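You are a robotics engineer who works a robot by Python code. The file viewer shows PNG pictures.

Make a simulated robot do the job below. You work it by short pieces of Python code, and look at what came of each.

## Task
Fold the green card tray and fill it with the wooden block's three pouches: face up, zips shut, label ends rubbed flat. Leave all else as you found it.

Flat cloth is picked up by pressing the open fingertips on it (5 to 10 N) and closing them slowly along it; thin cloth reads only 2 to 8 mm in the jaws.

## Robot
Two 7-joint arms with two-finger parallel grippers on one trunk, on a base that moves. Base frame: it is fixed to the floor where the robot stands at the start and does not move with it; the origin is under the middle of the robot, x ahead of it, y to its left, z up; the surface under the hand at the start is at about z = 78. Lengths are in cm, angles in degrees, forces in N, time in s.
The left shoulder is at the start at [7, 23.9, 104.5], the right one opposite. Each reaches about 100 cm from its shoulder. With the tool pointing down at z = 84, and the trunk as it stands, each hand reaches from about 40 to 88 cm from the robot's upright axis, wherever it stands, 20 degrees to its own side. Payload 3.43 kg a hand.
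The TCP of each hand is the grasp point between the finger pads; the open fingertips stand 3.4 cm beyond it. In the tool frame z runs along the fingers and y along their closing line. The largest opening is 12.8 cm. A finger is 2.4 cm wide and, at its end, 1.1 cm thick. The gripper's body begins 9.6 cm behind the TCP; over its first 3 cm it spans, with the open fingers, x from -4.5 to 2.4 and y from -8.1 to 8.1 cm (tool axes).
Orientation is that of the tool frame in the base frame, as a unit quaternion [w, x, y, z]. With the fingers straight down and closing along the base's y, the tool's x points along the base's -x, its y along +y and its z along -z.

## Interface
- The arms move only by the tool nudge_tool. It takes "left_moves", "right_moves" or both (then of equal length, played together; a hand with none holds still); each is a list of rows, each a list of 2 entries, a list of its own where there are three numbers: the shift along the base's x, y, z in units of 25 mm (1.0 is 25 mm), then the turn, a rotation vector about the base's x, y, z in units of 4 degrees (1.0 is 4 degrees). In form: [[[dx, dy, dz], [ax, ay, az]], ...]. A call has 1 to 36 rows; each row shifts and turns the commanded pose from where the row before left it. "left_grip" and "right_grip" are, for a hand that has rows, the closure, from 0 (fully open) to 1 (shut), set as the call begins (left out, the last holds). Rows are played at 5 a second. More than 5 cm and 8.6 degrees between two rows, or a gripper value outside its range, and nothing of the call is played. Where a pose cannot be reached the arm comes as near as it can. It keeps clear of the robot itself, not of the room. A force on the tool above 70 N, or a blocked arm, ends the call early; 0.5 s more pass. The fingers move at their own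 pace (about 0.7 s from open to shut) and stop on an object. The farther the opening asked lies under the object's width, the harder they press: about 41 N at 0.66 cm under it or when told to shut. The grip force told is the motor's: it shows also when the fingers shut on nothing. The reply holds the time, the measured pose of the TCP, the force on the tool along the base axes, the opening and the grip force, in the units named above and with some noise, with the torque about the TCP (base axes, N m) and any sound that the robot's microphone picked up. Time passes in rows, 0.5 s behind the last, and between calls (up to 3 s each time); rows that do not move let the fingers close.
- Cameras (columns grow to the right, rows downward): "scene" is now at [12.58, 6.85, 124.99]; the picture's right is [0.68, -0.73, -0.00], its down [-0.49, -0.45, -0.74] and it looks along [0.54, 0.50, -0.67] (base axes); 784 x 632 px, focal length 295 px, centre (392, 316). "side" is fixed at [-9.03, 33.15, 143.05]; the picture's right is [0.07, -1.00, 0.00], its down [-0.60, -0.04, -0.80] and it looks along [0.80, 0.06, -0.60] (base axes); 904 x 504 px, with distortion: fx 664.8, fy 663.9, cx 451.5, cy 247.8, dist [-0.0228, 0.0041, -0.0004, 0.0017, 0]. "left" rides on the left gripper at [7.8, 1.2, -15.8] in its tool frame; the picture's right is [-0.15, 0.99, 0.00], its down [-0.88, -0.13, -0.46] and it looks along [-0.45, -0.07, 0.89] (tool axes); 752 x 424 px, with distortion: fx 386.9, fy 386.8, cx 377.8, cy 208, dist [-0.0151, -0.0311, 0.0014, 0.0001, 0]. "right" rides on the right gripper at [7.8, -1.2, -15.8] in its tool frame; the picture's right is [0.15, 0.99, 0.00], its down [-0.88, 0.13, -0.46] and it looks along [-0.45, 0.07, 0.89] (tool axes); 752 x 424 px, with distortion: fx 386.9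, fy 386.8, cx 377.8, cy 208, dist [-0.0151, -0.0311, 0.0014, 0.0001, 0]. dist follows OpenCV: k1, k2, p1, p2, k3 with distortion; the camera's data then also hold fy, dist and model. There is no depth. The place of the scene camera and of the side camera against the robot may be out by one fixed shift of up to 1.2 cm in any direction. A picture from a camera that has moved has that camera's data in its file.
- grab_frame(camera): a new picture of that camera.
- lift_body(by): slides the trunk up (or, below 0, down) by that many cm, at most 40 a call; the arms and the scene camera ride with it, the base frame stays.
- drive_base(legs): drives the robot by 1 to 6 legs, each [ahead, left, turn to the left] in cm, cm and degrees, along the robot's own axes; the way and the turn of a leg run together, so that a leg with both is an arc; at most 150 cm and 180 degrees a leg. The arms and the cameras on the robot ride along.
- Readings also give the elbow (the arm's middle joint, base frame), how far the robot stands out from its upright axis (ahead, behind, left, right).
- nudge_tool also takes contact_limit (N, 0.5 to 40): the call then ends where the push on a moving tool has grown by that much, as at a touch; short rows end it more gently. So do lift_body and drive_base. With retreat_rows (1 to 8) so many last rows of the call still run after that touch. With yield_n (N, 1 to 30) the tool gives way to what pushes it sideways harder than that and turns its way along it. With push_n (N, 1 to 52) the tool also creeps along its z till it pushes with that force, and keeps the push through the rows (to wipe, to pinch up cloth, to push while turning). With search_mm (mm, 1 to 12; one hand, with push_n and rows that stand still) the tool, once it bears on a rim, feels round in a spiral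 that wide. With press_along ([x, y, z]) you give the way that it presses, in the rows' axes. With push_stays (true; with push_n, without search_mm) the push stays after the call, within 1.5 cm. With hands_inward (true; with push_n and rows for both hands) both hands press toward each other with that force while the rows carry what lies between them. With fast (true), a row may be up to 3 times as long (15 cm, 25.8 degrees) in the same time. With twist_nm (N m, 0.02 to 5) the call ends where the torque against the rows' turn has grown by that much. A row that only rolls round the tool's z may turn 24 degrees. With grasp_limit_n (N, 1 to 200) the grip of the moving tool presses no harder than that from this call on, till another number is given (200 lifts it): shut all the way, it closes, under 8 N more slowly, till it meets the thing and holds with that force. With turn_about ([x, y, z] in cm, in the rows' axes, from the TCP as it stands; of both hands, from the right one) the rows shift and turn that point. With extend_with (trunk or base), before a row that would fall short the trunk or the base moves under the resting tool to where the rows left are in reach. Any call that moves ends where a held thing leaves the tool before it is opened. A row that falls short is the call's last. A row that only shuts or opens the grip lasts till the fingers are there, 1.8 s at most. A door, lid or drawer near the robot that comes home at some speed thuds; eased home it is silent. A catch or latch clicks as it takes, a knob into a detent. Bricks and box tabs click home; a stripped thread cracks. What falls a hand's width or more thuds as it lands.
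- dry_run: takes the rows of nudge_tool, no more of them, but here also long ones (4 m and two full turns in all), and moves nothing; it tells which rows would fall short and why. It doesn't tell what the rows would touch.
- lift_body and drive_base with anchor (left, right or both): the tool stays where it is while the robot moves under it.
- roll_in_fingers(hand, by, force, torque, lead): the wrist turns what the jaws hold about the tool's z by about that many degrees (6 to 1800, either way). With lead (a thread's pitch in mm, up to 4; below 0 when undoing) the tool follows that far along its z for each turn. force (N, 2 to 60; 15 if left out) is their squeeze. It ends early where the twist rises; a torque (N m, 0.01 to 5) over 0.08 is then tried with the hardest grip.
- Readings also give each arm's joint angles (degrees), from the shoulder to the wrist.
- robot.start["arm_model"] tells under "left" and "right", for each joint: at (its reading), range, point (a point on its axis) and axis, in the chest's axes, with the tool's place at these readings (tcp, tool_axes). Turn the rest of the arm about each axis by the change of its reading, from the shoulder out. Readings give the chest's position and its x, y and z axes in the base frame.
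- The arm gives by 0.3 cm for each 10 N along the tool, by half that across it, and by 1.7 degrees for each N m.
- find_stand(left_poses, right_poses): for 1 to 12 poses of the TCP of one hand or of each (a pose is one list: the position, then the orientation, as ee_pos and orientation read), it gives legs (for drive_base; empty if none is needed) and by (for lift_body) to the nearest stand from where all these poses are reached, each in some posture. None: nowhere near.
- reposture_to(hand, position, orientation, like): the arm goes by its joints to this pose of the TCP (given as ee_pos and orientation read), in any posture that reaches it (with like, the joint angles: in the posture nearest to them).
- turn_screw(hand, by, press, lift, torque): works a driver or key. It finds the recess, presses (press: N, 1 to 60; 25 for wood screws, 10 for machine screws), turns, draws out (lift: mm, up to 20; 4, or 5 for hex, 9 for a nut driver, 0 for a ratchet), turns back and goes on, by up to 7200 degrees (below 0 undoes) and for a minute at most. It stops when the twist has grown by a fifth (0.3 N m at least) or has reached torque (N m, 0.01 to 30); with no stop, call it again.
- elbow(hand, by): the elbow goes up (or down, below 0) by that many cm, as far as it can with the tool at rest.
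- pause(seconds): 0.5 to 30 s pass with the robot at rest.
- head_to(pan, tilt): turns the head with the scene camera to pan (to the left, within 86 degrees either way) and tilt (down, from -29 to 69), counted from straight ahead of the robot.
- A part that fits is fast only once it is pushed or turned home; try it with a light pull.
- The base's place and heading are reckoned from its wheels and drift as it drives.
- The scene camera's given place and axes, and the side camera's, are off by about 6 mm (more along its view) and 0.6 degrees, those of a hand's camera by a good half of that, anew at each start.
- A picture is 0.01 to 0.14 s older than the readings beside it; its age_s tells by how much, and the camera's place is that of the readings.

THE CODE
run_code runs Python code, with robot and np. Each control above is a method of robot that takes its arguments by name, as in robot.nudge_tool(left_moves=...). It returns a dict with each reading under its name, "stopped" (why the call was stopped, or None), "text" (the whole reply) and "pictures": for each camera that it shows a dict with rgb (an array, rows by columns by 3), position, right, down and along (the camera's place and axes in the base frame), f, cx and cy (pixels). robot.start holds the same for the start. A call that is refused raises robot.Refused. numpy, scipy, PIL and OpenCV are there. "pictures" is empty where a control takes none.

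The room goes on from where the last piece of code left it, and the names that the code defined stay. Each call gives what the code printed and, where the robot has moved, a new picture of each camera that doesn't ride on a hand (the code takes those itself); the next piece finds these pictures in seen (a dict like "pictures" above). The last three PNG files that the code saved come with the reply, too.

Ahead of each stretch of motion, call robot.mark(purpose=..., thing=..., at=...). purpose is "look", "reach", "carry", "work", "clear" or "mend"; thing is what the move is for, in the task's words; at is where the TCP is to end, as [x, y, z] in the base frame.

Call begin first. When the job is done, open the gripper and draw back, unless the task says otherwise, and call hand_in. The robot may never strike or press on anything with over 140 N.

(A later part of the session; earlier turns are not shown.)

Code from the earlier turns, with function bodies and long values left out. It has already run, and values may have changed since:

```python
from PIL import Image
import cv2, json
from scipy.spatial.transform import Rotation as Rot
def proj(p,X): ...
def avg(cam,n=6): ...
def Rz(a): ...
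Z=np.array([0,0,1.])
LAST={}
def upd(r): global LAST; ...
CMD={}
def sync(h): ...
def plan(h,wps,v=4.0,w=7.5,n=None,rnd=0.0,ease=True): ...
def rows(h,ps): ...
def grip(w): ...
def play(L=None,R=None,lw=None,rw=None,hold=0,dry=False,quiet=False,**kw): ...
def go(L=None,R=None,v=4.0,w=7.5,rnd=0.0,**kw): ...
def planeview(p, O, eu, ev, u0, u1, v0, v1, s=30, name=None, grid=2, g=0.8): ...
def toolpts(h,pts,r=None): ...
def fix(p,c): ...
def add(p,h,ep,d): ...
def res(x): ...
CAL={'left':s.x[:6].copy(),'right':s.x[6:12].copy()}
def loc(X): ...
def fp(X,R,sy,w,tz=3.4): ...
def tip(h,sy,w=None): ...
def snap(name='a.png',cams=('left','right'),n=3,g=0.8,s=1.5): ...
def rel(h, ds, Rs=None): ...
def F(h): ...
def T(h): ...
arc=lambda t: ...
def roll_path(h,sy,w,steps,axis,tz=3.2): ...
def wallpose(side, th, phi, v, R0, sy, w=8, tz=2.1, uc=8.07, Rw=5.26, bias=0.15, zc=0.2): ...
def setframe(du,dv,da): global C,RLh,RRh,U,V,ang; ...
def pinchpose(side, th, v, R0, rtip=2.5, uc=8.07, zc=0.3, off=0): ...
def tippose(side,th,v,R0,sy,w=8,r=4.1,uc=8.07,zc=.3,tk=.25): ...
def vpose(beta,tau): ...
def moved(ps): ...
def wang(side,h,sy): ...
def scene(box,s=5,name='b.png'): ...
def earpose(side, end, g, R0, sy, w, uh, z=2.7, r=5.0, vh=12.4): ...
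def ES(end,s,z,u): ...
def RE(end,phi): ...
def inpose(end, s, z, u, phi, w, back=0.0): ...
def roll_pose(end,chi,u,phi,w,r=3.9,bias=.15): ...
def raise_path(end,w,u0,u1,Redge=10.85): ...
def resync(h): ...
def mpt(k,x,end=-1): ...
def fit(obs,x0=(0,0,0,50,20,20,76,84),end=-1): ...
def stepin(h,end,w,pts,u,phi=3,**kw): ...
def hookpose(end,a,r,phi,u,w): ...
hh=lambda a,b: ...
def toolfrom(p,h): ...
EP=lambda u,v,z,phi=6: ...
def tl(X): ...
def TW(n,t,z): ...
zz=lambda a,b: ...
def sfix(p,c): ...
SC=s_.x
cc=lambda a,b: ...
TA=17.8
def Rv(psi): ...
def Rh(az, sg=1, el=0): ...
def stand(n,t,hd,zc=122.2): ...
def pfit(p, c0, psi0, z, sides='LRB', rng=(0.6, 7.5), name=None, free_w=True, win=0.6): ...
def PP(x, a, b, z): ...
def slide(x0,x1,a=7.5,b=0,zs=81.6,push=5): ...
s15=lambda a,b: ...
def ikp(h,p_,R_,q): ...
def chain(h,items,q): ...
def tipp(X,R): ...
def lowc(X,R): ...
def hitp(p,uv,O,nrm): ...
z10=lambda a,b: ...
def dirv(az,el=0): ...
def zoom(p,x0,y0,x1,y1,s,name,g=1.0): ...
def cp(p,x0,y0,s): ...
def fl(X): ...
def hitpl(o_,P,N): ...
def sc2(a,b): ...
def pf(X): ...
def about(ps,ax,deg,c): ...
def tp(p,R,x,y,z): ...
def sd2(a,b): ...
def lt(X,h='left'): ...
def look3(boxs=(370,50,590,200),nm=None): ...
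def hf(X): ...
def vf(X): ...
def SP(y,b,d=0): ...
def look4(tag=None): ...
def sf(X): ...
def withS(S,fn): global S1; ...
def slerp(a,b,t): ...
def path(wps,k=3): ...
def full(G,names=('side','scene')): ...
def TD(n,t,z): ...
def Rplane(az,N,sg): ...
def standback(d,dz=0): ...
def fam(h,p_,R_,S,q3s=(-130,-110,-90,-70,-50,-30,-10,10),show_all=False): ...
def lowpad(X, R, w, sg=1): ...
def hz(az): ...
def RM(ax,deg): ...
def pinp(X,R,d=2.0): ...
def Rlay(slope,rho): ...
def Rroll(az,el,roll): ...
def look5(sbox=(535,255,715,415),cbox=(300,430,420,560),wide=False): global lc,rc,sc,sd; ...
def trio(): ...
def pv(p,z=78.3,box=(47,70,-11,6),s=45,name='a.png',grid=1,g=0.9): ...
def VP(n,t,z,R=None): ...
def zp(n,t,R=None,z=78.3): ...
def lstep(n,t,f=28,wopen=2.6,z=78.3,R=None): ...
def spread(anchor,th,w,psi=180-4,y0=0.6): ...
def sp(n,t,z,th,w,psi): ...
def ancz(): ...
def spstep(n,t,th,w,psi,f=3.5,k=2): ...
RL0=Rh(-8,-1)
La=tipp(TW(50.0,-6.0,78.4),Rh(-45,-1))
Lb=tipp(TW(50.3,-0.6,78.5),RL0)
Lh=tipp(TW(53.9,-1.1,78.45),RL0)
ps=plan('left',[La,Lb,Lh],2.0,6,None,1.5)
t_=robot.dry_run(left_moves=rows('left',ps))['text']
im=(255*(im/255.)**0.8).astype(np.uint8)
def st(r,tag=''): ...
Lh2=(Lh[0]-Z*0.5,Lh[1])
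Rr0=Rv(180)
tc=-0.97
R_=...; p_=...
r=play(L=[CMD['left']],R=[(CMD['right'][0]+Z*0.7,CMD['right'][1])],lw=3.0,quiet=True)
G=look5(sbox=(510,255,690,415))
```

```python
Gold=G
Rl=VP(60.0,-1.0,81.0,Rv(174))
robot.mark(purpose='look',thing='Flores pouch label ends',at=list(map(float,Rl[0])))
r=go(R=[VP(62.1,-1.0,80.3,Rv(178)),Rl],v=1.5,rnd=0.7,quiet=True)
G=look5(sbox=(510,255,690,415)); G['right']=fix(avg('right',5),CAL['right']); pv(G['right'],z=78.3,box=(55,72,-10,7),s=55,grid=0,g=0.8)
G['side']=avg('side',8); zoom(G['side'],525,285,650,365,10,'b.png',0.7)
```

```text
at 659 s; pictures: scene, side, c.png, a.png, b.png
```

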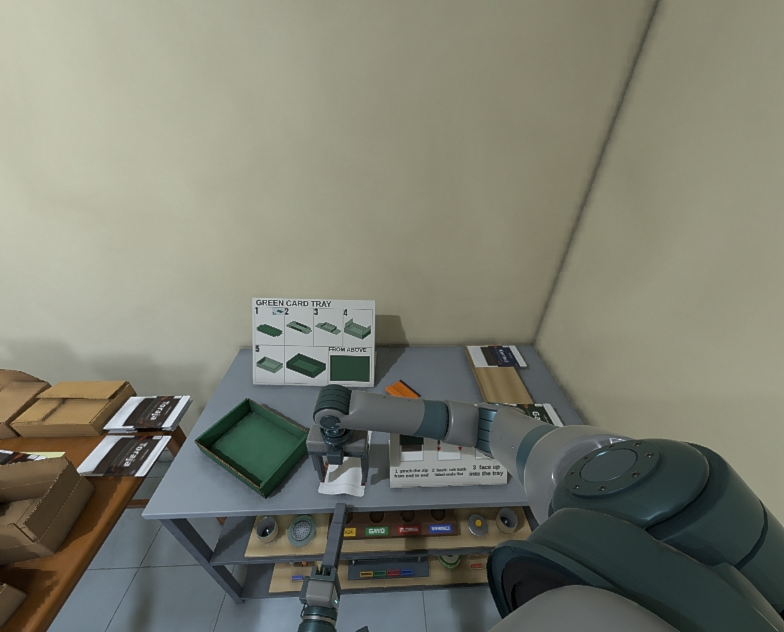

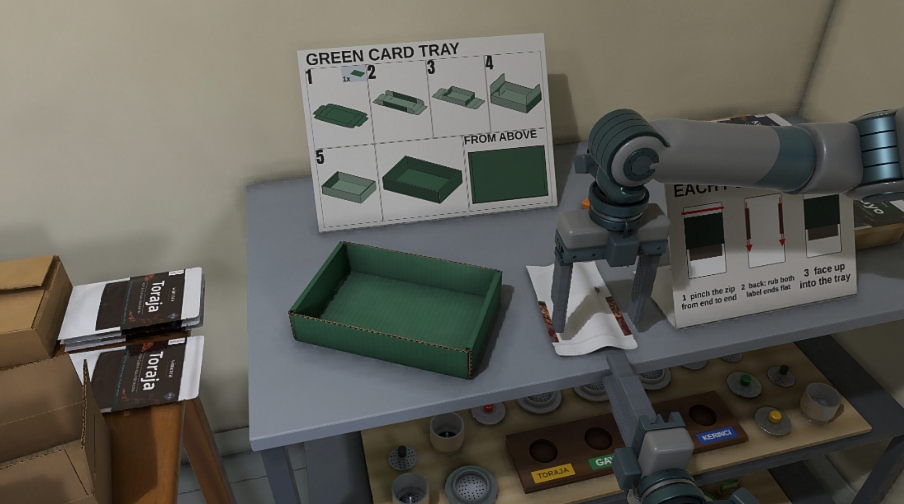

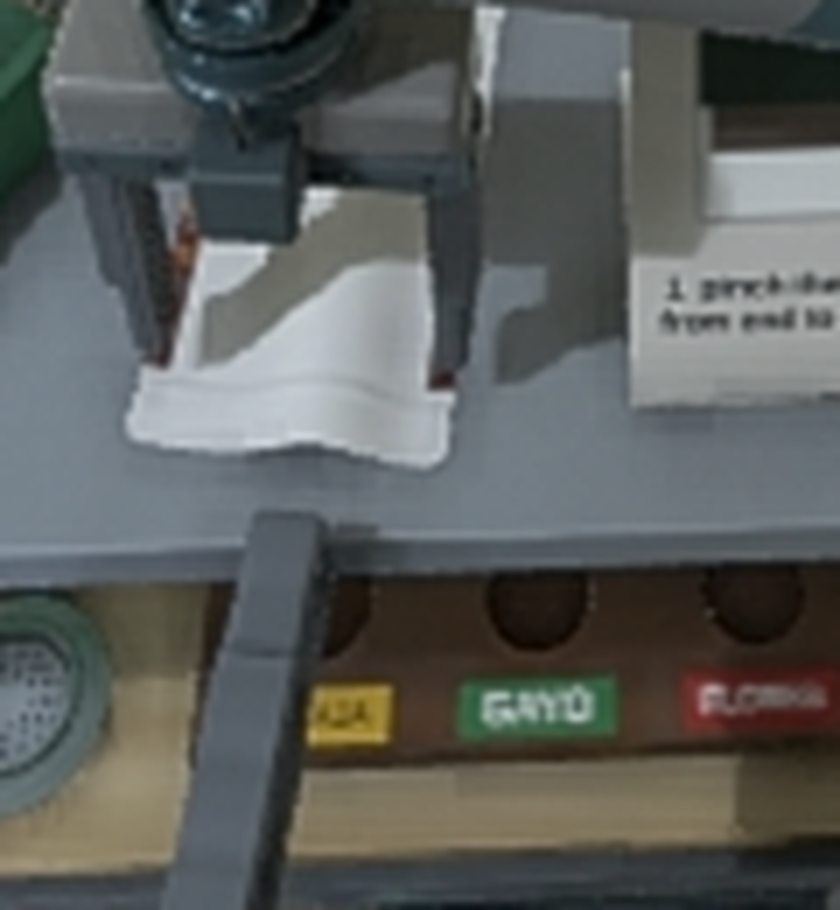

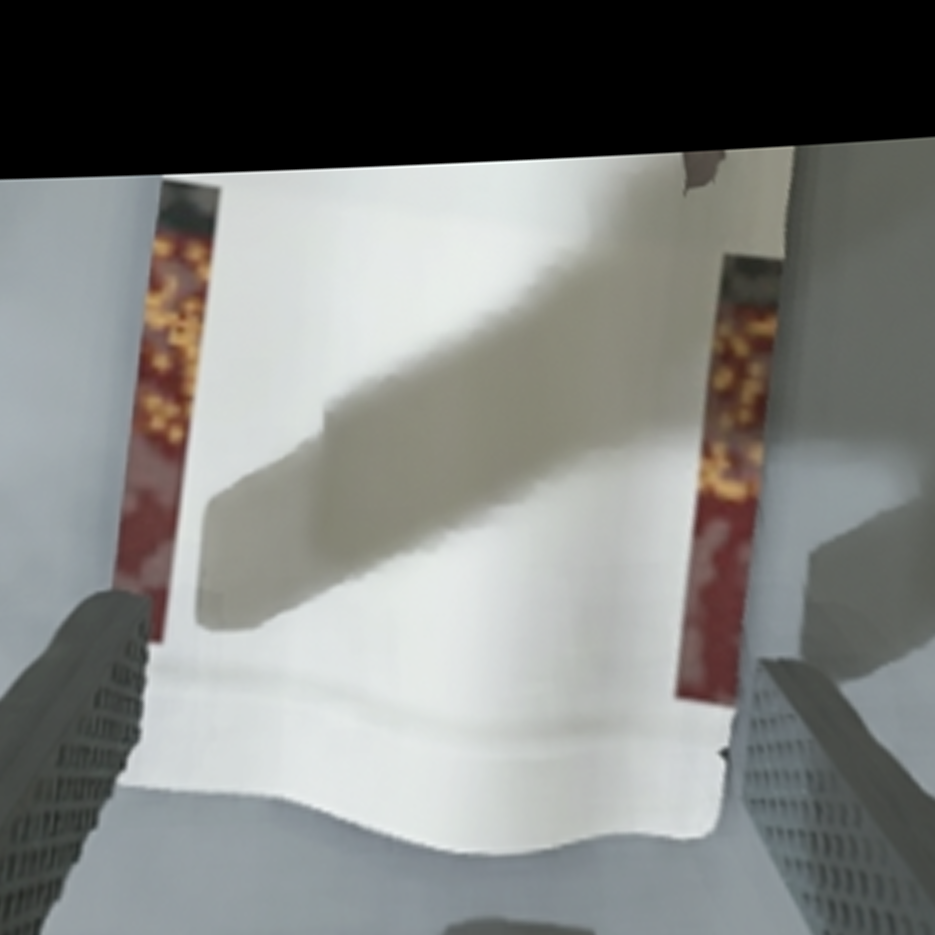

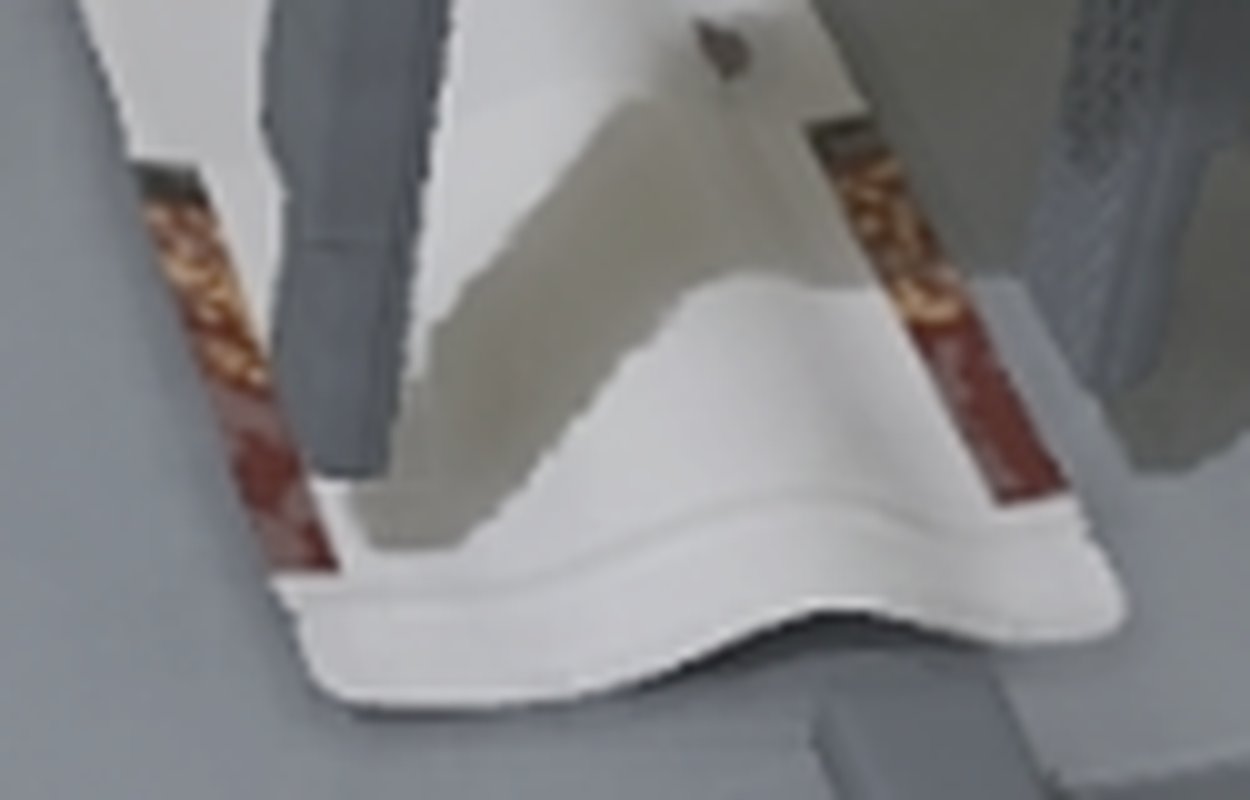

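```python
Gb=G['right']
Rq=RM(hz(-5),-0.25)@Rv(175)
robot.mark(purpose='work',thing='Flores pouch, press both label ends',at=list(map(float,VP(62.05,-0.92,78.2,Rq)[0])))
r=go(R=[VP(62.05,-0.92,79.6,Rq),VP(62.05,-0.92,78.35,Rq)],v=0.8,rw=9.3,quiet=True); st(r,'down')
r=play(R=[CMD['right']]*4,push_n=22,quiet=True); st(r,'press')
p_,R_=CMD['right']
r=go(R=[(p_+Z*2.0,R_),VP(59.8,-0.8,81.0,Rq)],v=1.2,rnd=0.7,quiet=True)
G=look5(sbox=(510,255,690,415)); G['right']=fix(avg('right',5),CAL['right']); pv(G['right'],z=78.3,box=(55,70,-10,7),s=55,grid=0,g=0.8)
```

```text
Traceback (most recent call last):
  File "code239", line 4, in <module>
    r=go(R=[VP(62.05,-0.92,79.6,Rq),VP(62.05,-0.92,78.35,Rq)],v=0.8,rw=9.3,quiet=True); st(r,'down')
                                                                                        ~~^^^^^^^^^^
  File "code237", line 2, in st
    print(tag,r['clock'],'L w',r['left_gripper_width'],'g',r['left_grip_force'],'F',tl(r['left_contact_force']),'| R F',tl(r['right_contact_force']),'T',(Rz(TA).T@r['right_torque']).round(2),tl(tip('right',-1)),tl(tip('right',1)),r['stopped'] and r['stopped'][:60])
                                                                                                                                                                                                  ~~~^^^^^^^^^^^^
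  File "code15", line 8, in tip
    p,R=pose(h); w=LAST[h+'_gripper_width'] if w is None else w
        ~~~~^^^
  File "code10", line 3, in pose
    def pose(h): return np.array(LAST[h+'_ee_pos'],float),Rq(LAST[h+'_orientation'])
                                                          ~~^^^^^^^^^^^^^^^^^^^^^^^^
TypeError: 'numpy.ndarray' object is not callable
at 660 s; pictures: scene, side
```

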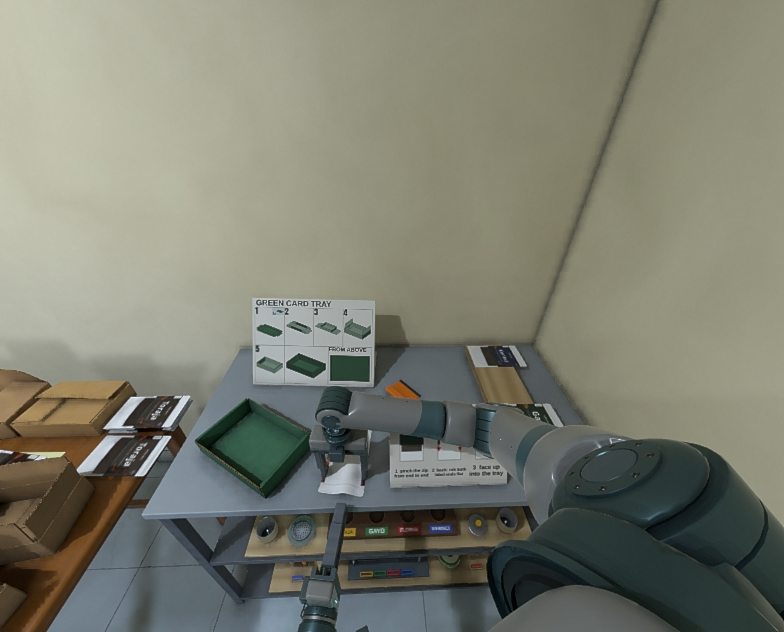

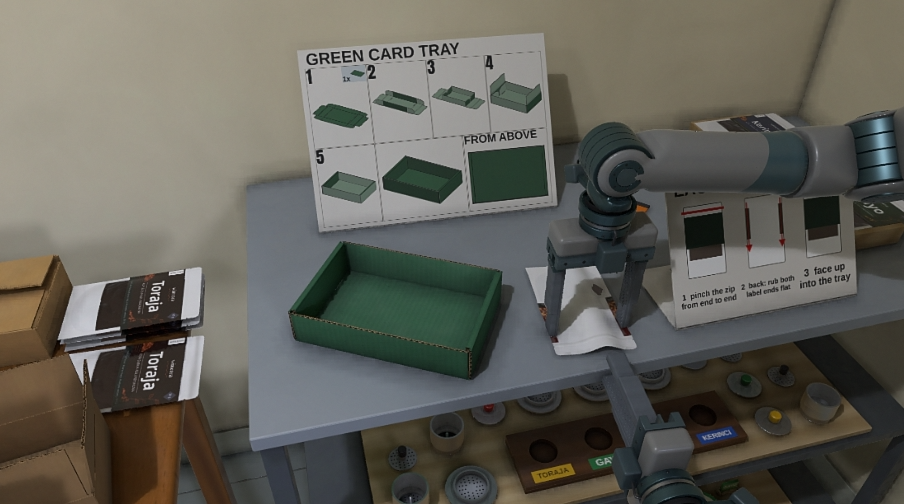

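```python
if not callable(Rq):
    Rpress=Rq
Rq=lambda q: Rot.from_quat([q[1],q[2],q[3],q[0]]).as_matrix()
import inspect
print(LAST['text'] if 'text' in LAST else LAST.keys())
```

```text
clock: 660.1
left_ee_pos: [48.51, 14.88, 78.39]
left_orientation: [0.544, -0.54, 0.454, -0.454]
left_contact_force: [0.1, -1.3, -0.5]
left_torque: [-0.02, 0.04, 0.0]
left_gripper_width: 3.03
left_grip_force: 0.0
left_joint angles: [-14.3, -7.8, -27.8, 79.4, 133.7, -22.9, -60.2]
left_elbow: [-3.85, -0.07, 92.51]
right_ee_pos: [59.54, 18.16, 81.72]
right_orientation: [-0.001, 0.994, 0.109, 0.006]
right_contact_force: [0.1, 0.3, 3.4]
right_torque: [-0.14, 0.01, 0.0]
right_gripper_width: 9.23
right_grip_force: 0.1
right_joint angles: [31.7, 34.7, -51.3, 102.9, 44.9, -96.2, -90.9]
right_elbow: [63.6, -15.49, 103.84]
right joints allow a turn about the tool's z of: [300.0, -90.0]
trunk travel left (down, up): [-82.2, 11.8]
robot x, y, heading: [9.93, -9.59, 52.6]
stands out: [61.1, 29.9, 30.5, 54.9]
chest position: [10.23, -9.66, 133.98]
chest axes: [[0.6076, 0.7943, -0.0021], [-0.7943, 0.6076, 0.0013], [0.0023, 0.0009, 1.0]]
head pan, tilt: [-38.0, 33.0]
stops so far: 1, the hardest at 103 N
at 660 s; pictures: none, as the robot has not moved
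```

```python
G=look5()
Image.fromarray(G['scene']['rgb']).save('c.png')
Image.fromarray(G['side']['rgb']).save('b.png')
pv(fix(avg('right',3),CAL['right']),box=(53,73,-11,8),s=45)
print(tl(tip('right',-1)),tl(tip('right',1)))
print(robot.start['text'][:1500] if 'text' in robot.start else '')
```

```text
[62.71  3.68 78.32] [61.86 -5.51 78.32]
clock: 0.0
left_ee_pos: [39.24, 42.41, 98.03]
left_orientation: [-0.001, 0.0, 1.0, 0.0]
left_contact_force: [-0.7, -0.2, -0.3]
left_torque: [0.0, -0.02, 0.01]
left_gripper_width: 12.79
left_grip_force: 0.1
left_joint angles: [91.3, 77.1, -58.4, 127.5, 111.5, -115.2, 55.3]
left_elbow: [19.3, 64.75, 106.26]
right_ee_pos: [59.73, 7.28, 95.0]
right_orientation: [0.0, 0.0, 1.0, 0.0]
right_contact_force: [0.1, 0.8, -0.4]
right_torque: [0.04, -0.02, -0.05]
right_gripper_width: 12.81
right_grip_force: 0.1
right_joint angles: [88.4, 1.7, -64.0, 81.6, 83.9, -115.3, 78.1]
right_elbow: [49.83, -22.63, 104.6]
trunk travel left (down, up): [-52.5, 41.5]
robot x, y, heading: [0.14, 0.31, -0.2]
stands out: [64.5, 29.9, 73.2, 31.0]
chest position: [0.4, 0.35, 104.49]
chest axes: [[1.0, 0.0, -0.0037], [0.0, 1.0, -0.0021], [0.0037, 0.0021, 1.0]]
head pan, tilt: [42.7, 41.9]
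at 661 s; pictures: c.png, b.png, a.png
```

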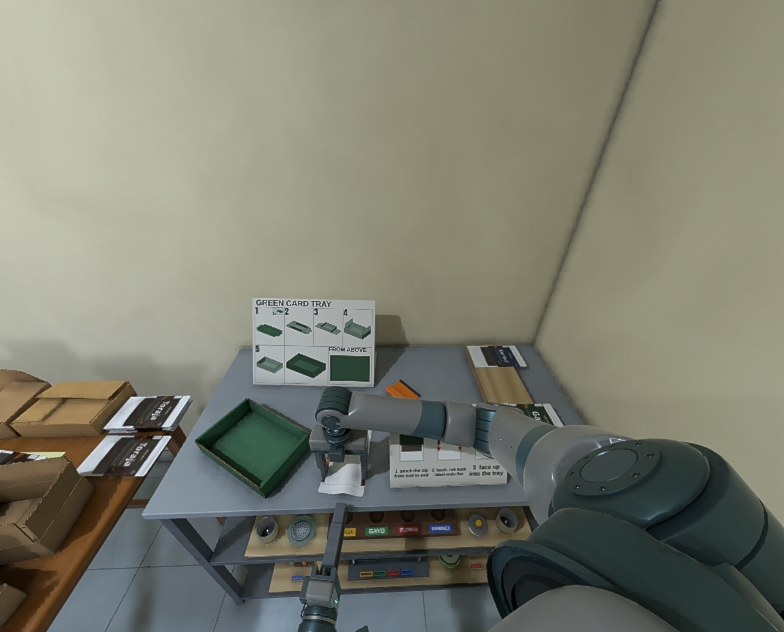

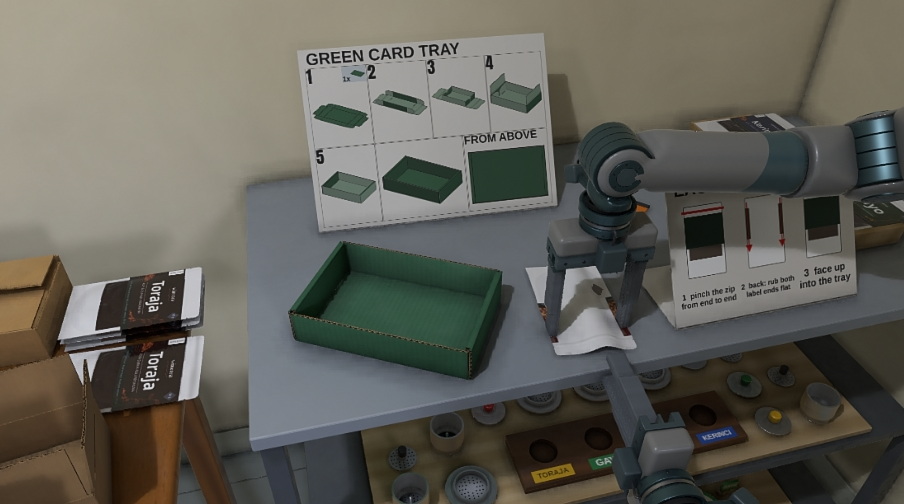

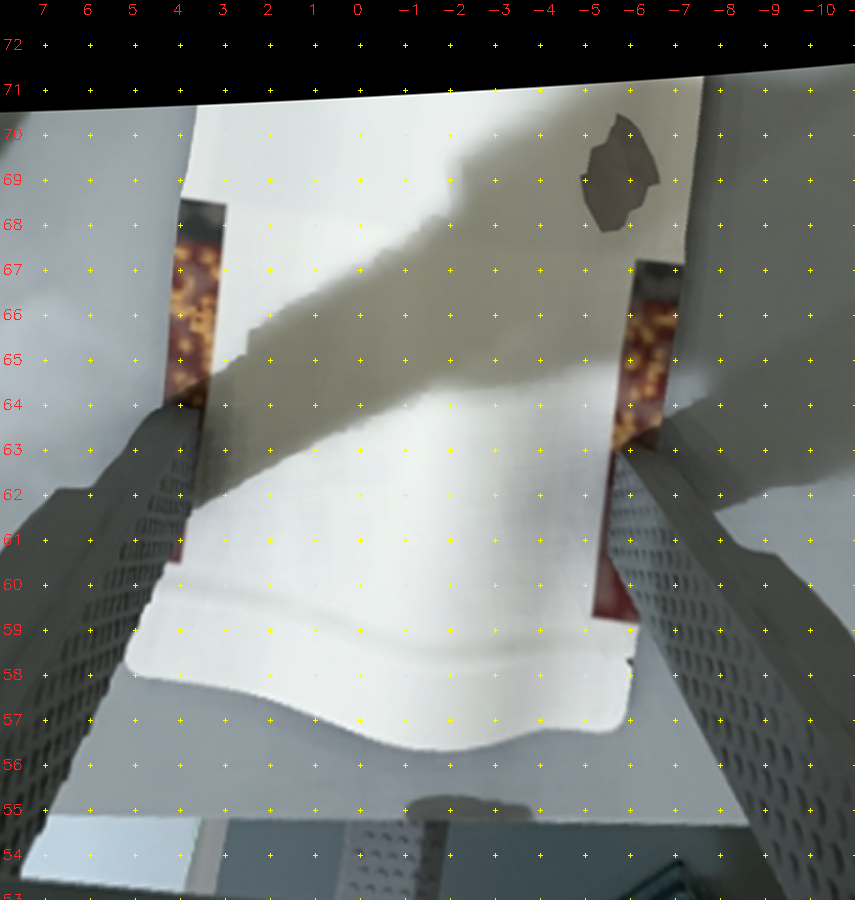

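```python
robot.mark(purpose='work',thing='label ends, press flat',at=list(map(float,CMD['right'][0])))
r=play(R=[CMD['right']]*5,push_n=22,quiet=True); st(r)
r=play(R=plan('right',[VP(59.8,-0.8,81,Rpress)],n=3),quiet=True); st(r)
Ga=fix(avg('right',3),CAL['right'])
A=pv(Ga,box=(55,70,-10,7),name=None,grid=0); 
B=pv(Gb['right'] if isinstance(Gb,dict) and 'right' in Gb else Gb,box=(55,70,-10,7),name=None,grid=0)
Image.fromarray(np.hstack([B,A])).save('a.png')
```

```text
661.8 L w 3.03 g 0.0 F [ 0.   -0.32  0.2 ] | R F [ 0.8  -0.47 22.2 ] T [-0.23  0.21 -0.03] [62.79  3.8  78.16] [61.94 -5.4  78.16] None
 663.7 L w 3.03 g 0.0 F [-0.32 -0.   -0.4 ] | R F [-0.72 -0.29  0.2 ] T [-0.05 -0.04 -0.01] [60.18  3.82 80.  ] [59.4  -5.38 80.08] None
Traceback (most recent call last):
  File "code242", line 7, in <module>
    B=pv(Gb['right'] if isinstance(Gb,dict) and 'right' in Gb else Gb,box=(55,70,-10,7),name=None,grid=0)
  File "code212", line 2, in pv
    def pv(p,z=78.3,box=(47,70,-11,6),s=45,name='a.png',grid=1,g=0.9): return planeview(p,TW(0,0,z),eN,eT,*box,s=s,name=name,grid=grid,g=g)
                                                                              ~~~~~~~~~^^^^^^^^^^^^^^^^^^^^^^^^^^^^^^^^^^^^^^^^^^^^^^^^^^^^
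  File "code12", line 7, in planeview
    pts=(np.array(O)+a[...,None]*eu+b[...,None]*ev).reshape(-1,3)-np.array(p['position'])
                                                                           ~^^^^^^^^^^^^
IndexError: only integers, slices (`:`), ellipsis (`...`), numpy.newaxis (`None`) and integer or boolean arrays are valid indices
at 664 s; pictures: scene, side
```

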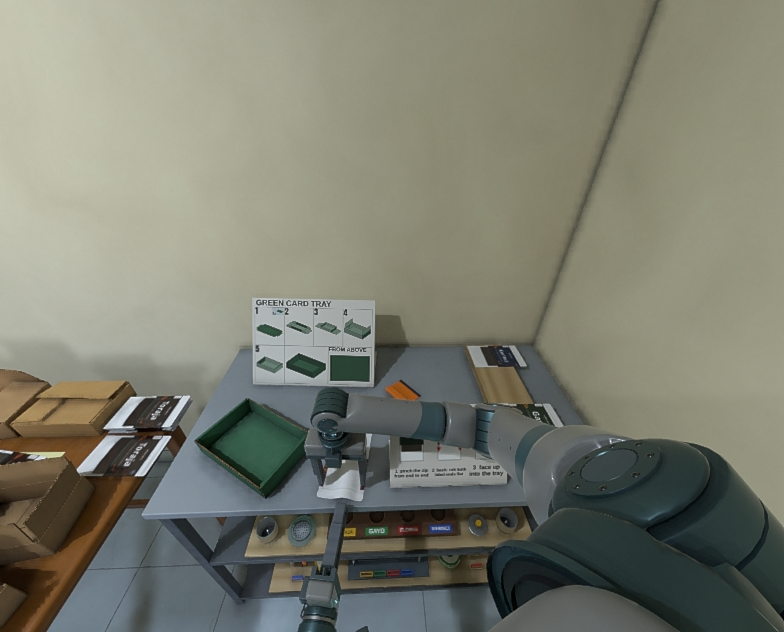

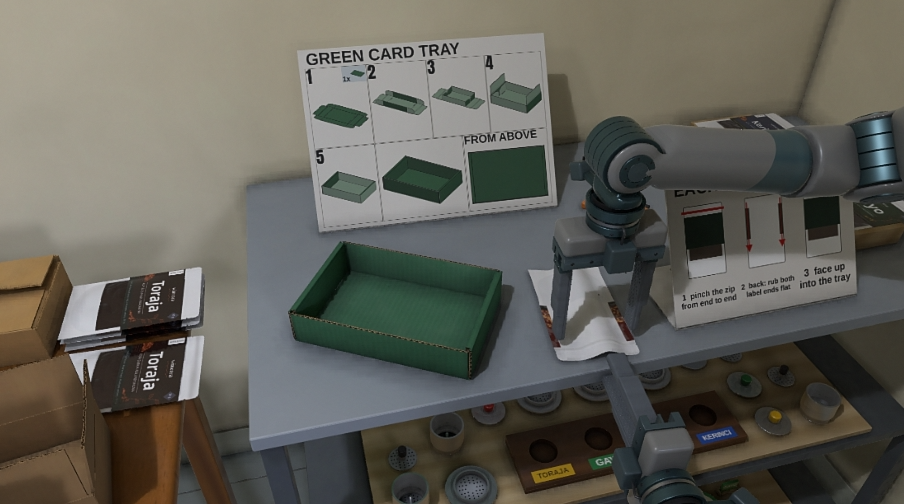

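```python
print(type(Gb),getattr(Gb,'shape',None))
A=pv(Ga,box=(55,70,-10,7),name=None,grid=0); 
if isinstance(Gb,np.ndarray):
    Bm=Gb
    if Bm.shape[0]!=A.shape[0]: Bm=cv2.resize(Bm,(int(Bm.shape[1]*A.shape[0]/Bm.shape[0]),A.shape[0]))
    Image.fromarray(np.hstack([Bm.astype(np.uint8),A])).save('a.png')
pv(Ga,box=(54,72,-10,7),name='b.png',grid=1,s=50)
Image.fromarray(Ga['rgb'].astype(np.uint8)).resize((1504,848),Image.LANCZOS).save('c.png')
```

```text
<class 'dict'> None
at 664 s; pictures: b.png, c.png
```

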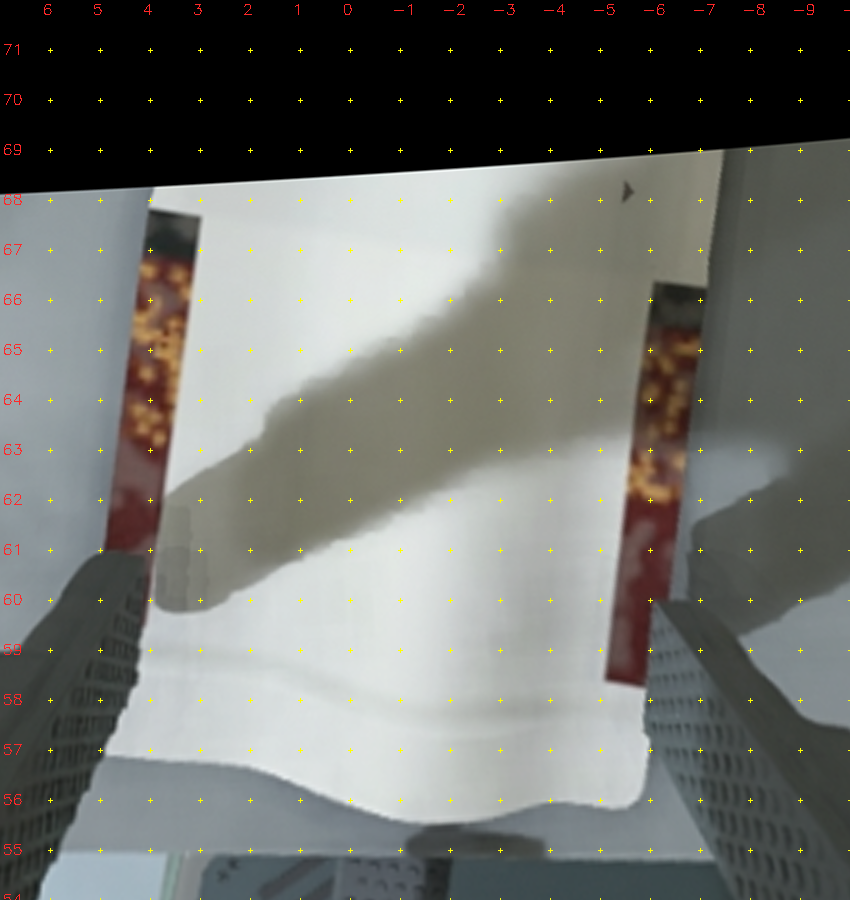

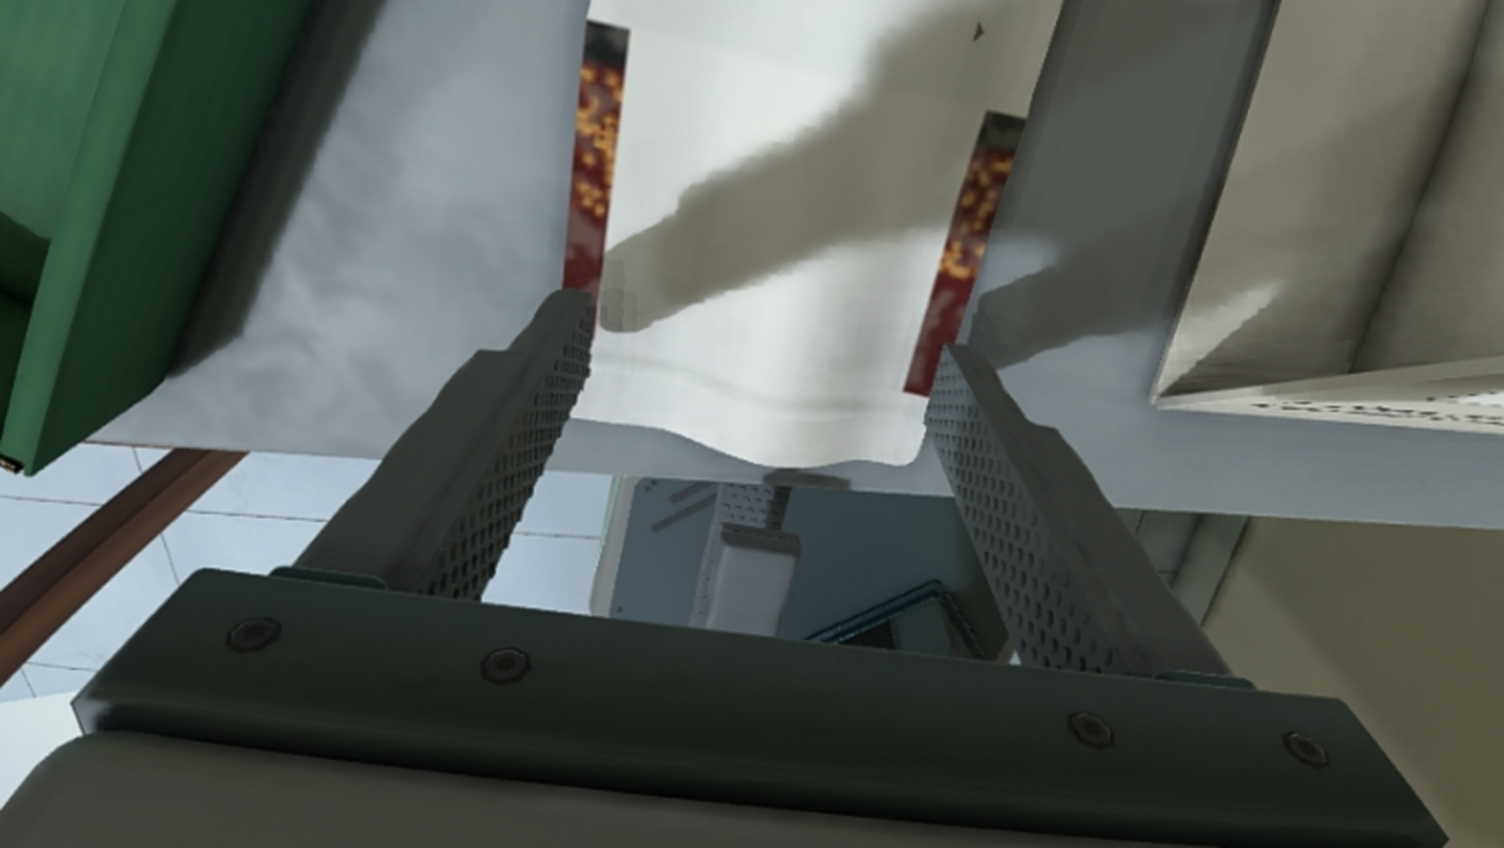

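```python
print(Gb.keys())
Bm=pv(Gb,box=(55,70,-10,7),name=None,grid=0) if 'rgb' in Gb else None
Image.fromarray(np.hstack([Bm,A])).save('a.png')
zoom(avg('side',3),660,160,870,335,5,'b.png',0.9)
```

```text
dict_keys(['position', 'right', 'down', 'along', 'f', 'cx', 'cy', 'fy', 'dist', 'model', 'age_s', 'rgb'])
at 664 s; pictures: a.png, b.png
```

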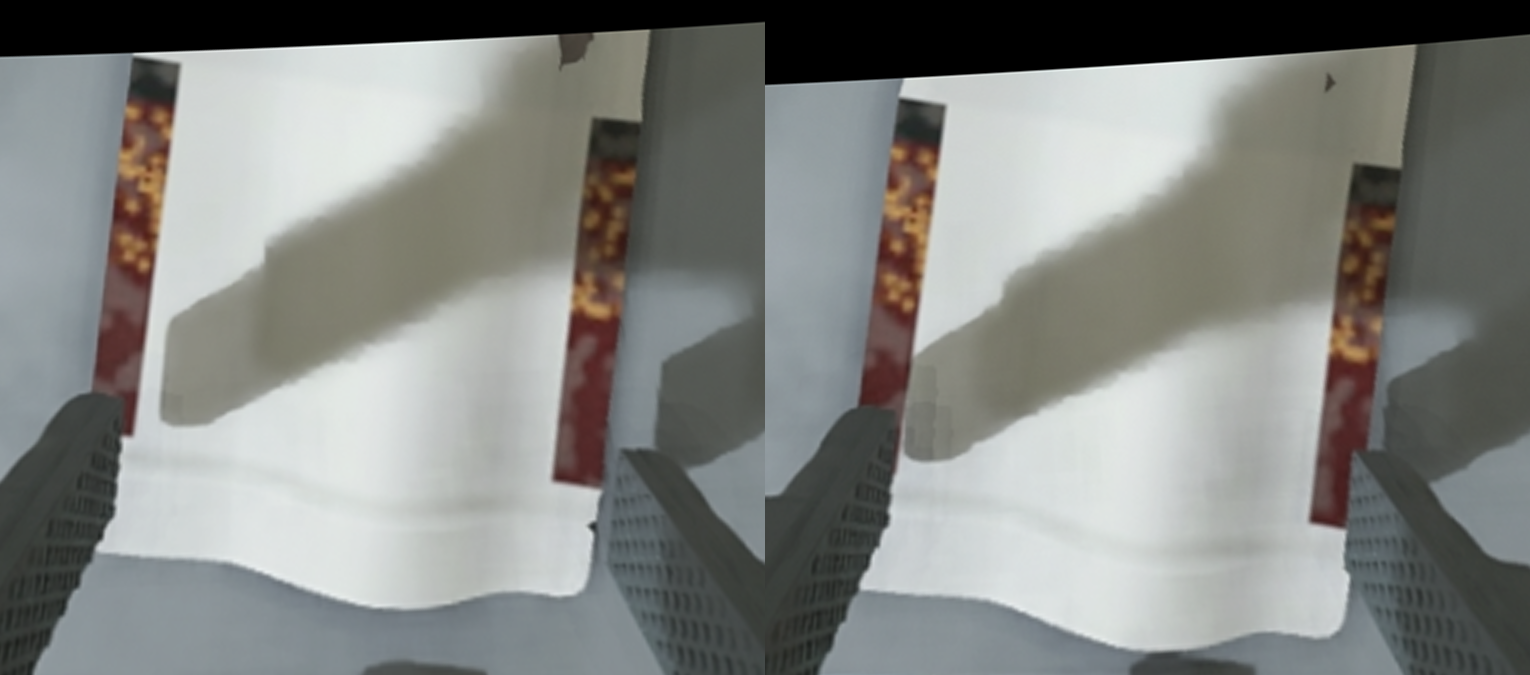

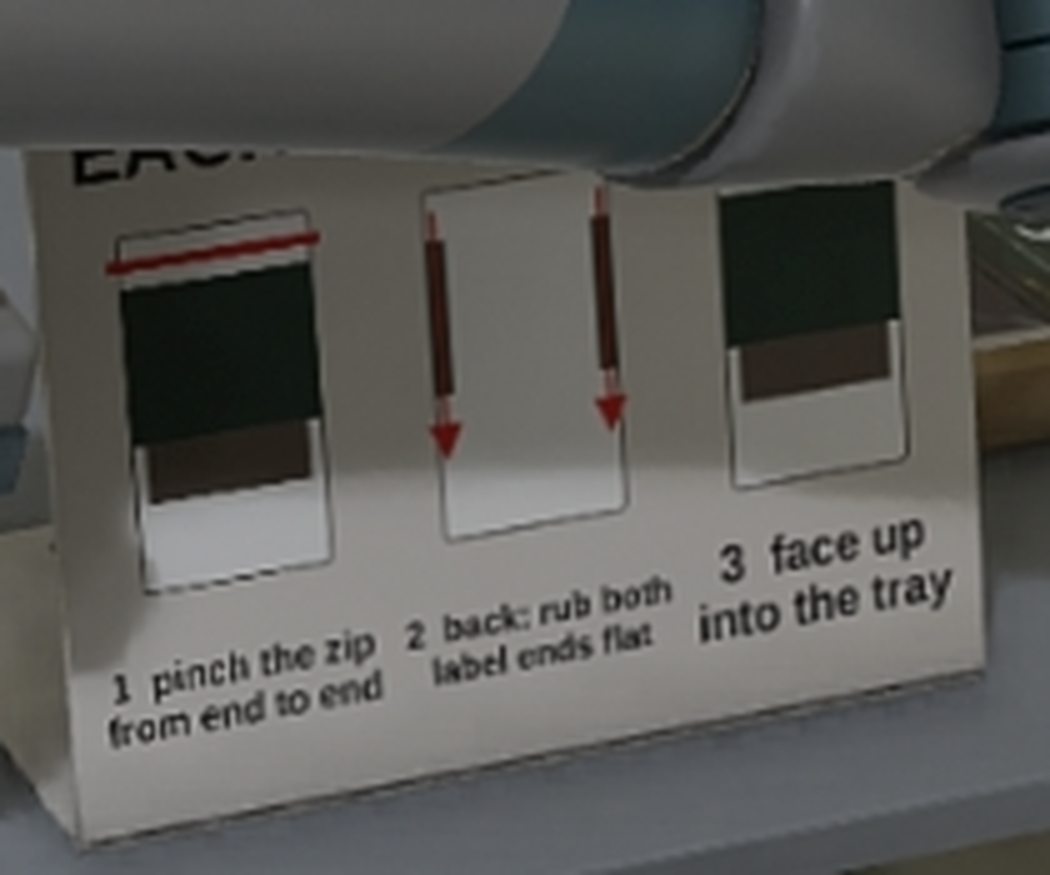

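```python
Gs=sfix(avg('scene',6),SC)
zoom(Gs,370,365,440,415,14,'a.png',0.9)
pv(Gs,z=78.4,box=(78,102,-30,-4),s=35,name='b.png',grid=2)
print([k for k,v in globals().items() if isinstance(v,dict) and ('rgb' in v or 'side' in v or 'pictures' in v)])
```

```text
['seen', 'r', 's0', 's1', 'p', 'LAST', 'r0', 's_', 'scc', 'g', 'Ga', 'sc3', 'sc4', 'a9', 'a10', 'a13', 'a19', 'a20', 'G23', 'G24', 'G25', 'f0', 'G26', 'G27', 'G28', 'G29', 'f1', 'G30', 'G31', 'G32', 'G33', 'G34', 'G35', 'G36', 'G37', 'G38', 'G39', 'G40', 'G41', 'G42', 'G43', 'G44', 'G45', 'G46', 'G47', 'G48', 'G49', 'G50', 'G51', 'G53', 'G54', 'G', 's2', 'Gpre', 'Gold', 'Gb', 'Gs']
at 664 s; pictures: a.png, b.png
```

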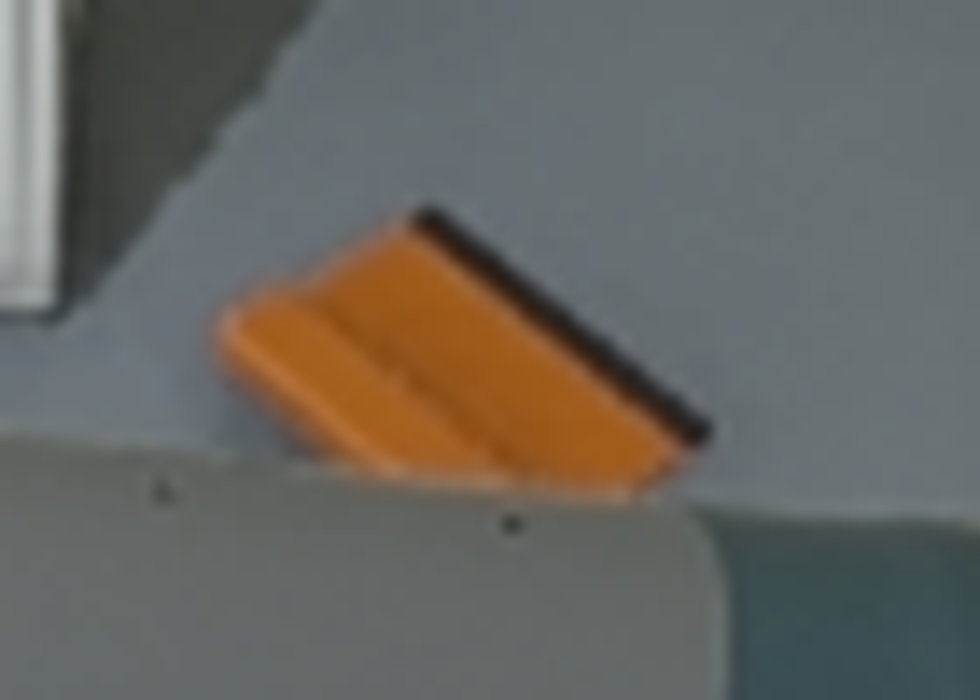

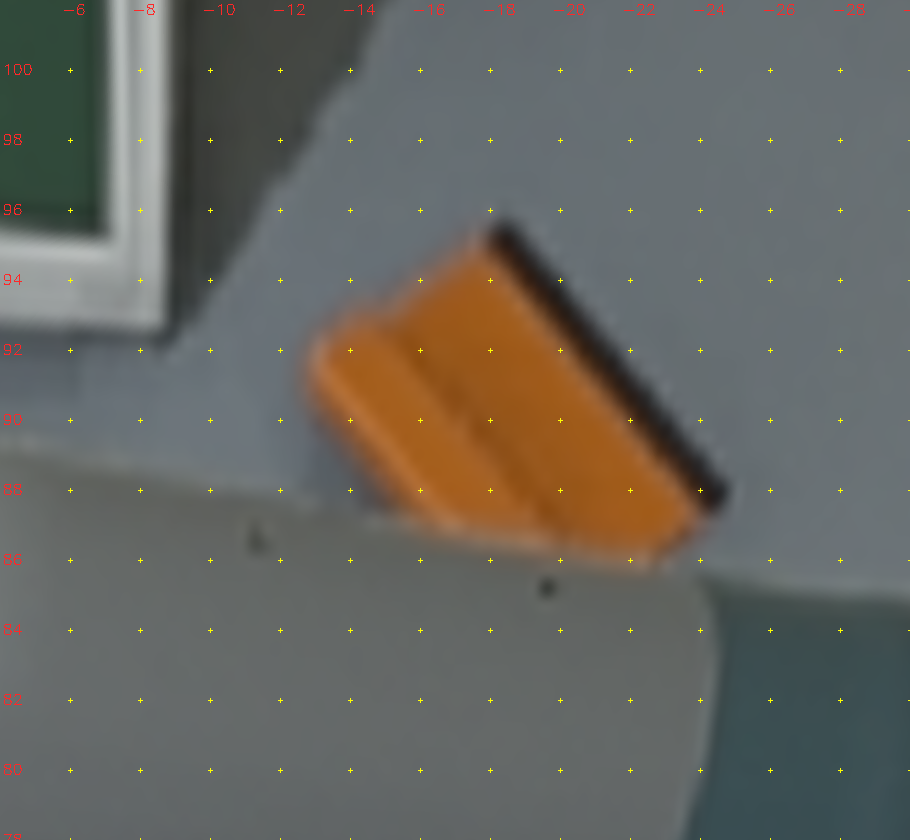

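```python
Xs=TW(90,-18,78.5)
cands=[]
def add(name,p):
    if isinstance(p,dict) and 'rgb' in p and 'position' in p:
        try:
            u=np.array(proj(p,Xs)).ravel()
        except Exception as e: return
        H,Wd=p['rgb'].shape[:2]
        d=(Xs-np.array(p['position']))@np.array(p['along'])
        if d>5 and 10<u[0]<Wd-10 and 10<u[1]<H-10:
            rad=int(9*p['f']/d)
            x0,y0=max(0,int(u[0])-rad),max(0,int(u[1])-rad)
            c=p['rgb'][y0:int(u[1])+rad,x0:int(u[0])+rad].astype(float)
            o=((c[...,0]>1.45*c[...,1])&(c[...,1]>1.8*c[...,2])&(c[...,0]>70)).sum()
            cands.append((o,name,p,u,rad))
for k,v in list(globals().items()):
    if isinstance(v,dict):
        add(k,v)
        for k2,v2 in list(v.items()):
            add(k+'.'+str(k2),v2)
            if k2=='pictures':
                for k3,v3 in v2.items(): add(k+'.pictures.'+k3,v3)
for k3,v3 in robot.start['pictures'].items(): add('start.'+k3,v3)
cands.sort(key=lambda x:-x[0])
ims=[]
for o,name,p,u,rad in cands[:12]:
    print(o,name,u.round(),rad,tl(p['position']))
    M=np.array([[1,0,-(u[0]-rad)],[0,1,-(u[1]-rad)]],float)*(380/(2*rad))
    ims.append(cv2.warpAffine(p['rgb'].astype(np.uint8),M,(380,380),flags=cv2.INTER_CUBIC))
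while len(ims)<12: ims.append(np.zeros((380,380,3),np.uint8))
Image.fromarray(np.vstack([np.hstack(ims[i:i+4]) for i in (0,4,8)])).save('a.png')
```

```text
5540 G24.right [115. 129.] 88 [ 65.08  -2.91 117.42]
1142 G34.side [619. 203.] 50 [  1.53  34.31 143.05]
1141 G37.side [619. 203.] 50 [  1.53  34.31 143.05]
1137 G36.side [619. 203.] 50 [  1.53  34.31 143.05]
1135 G35.side [619. 203.] 50 [  1.53  34.31 143.05]
1135 G38.side [619. 203.] 50 [  1.53  34.31 143.05]
1132 G32.side [619. 203.] 50 [  1.53  34.31 143.05]
1132 G40.side [619. 203.] 50 [  1.53  34.31 143.05]
1129 s0 [619. 203.] 50 [  1.53  34.31 143.05]
1129 s_ [619. 203.] 50 [  1.53  34.31 143.05]
1129 G49.side [619. 203.] 50 [  1.53  34.31 143.05]
1129 G50.side [619. 203.] 50 [  1.53  34.31 143.05]
at 664 s; pictures: a.png
```

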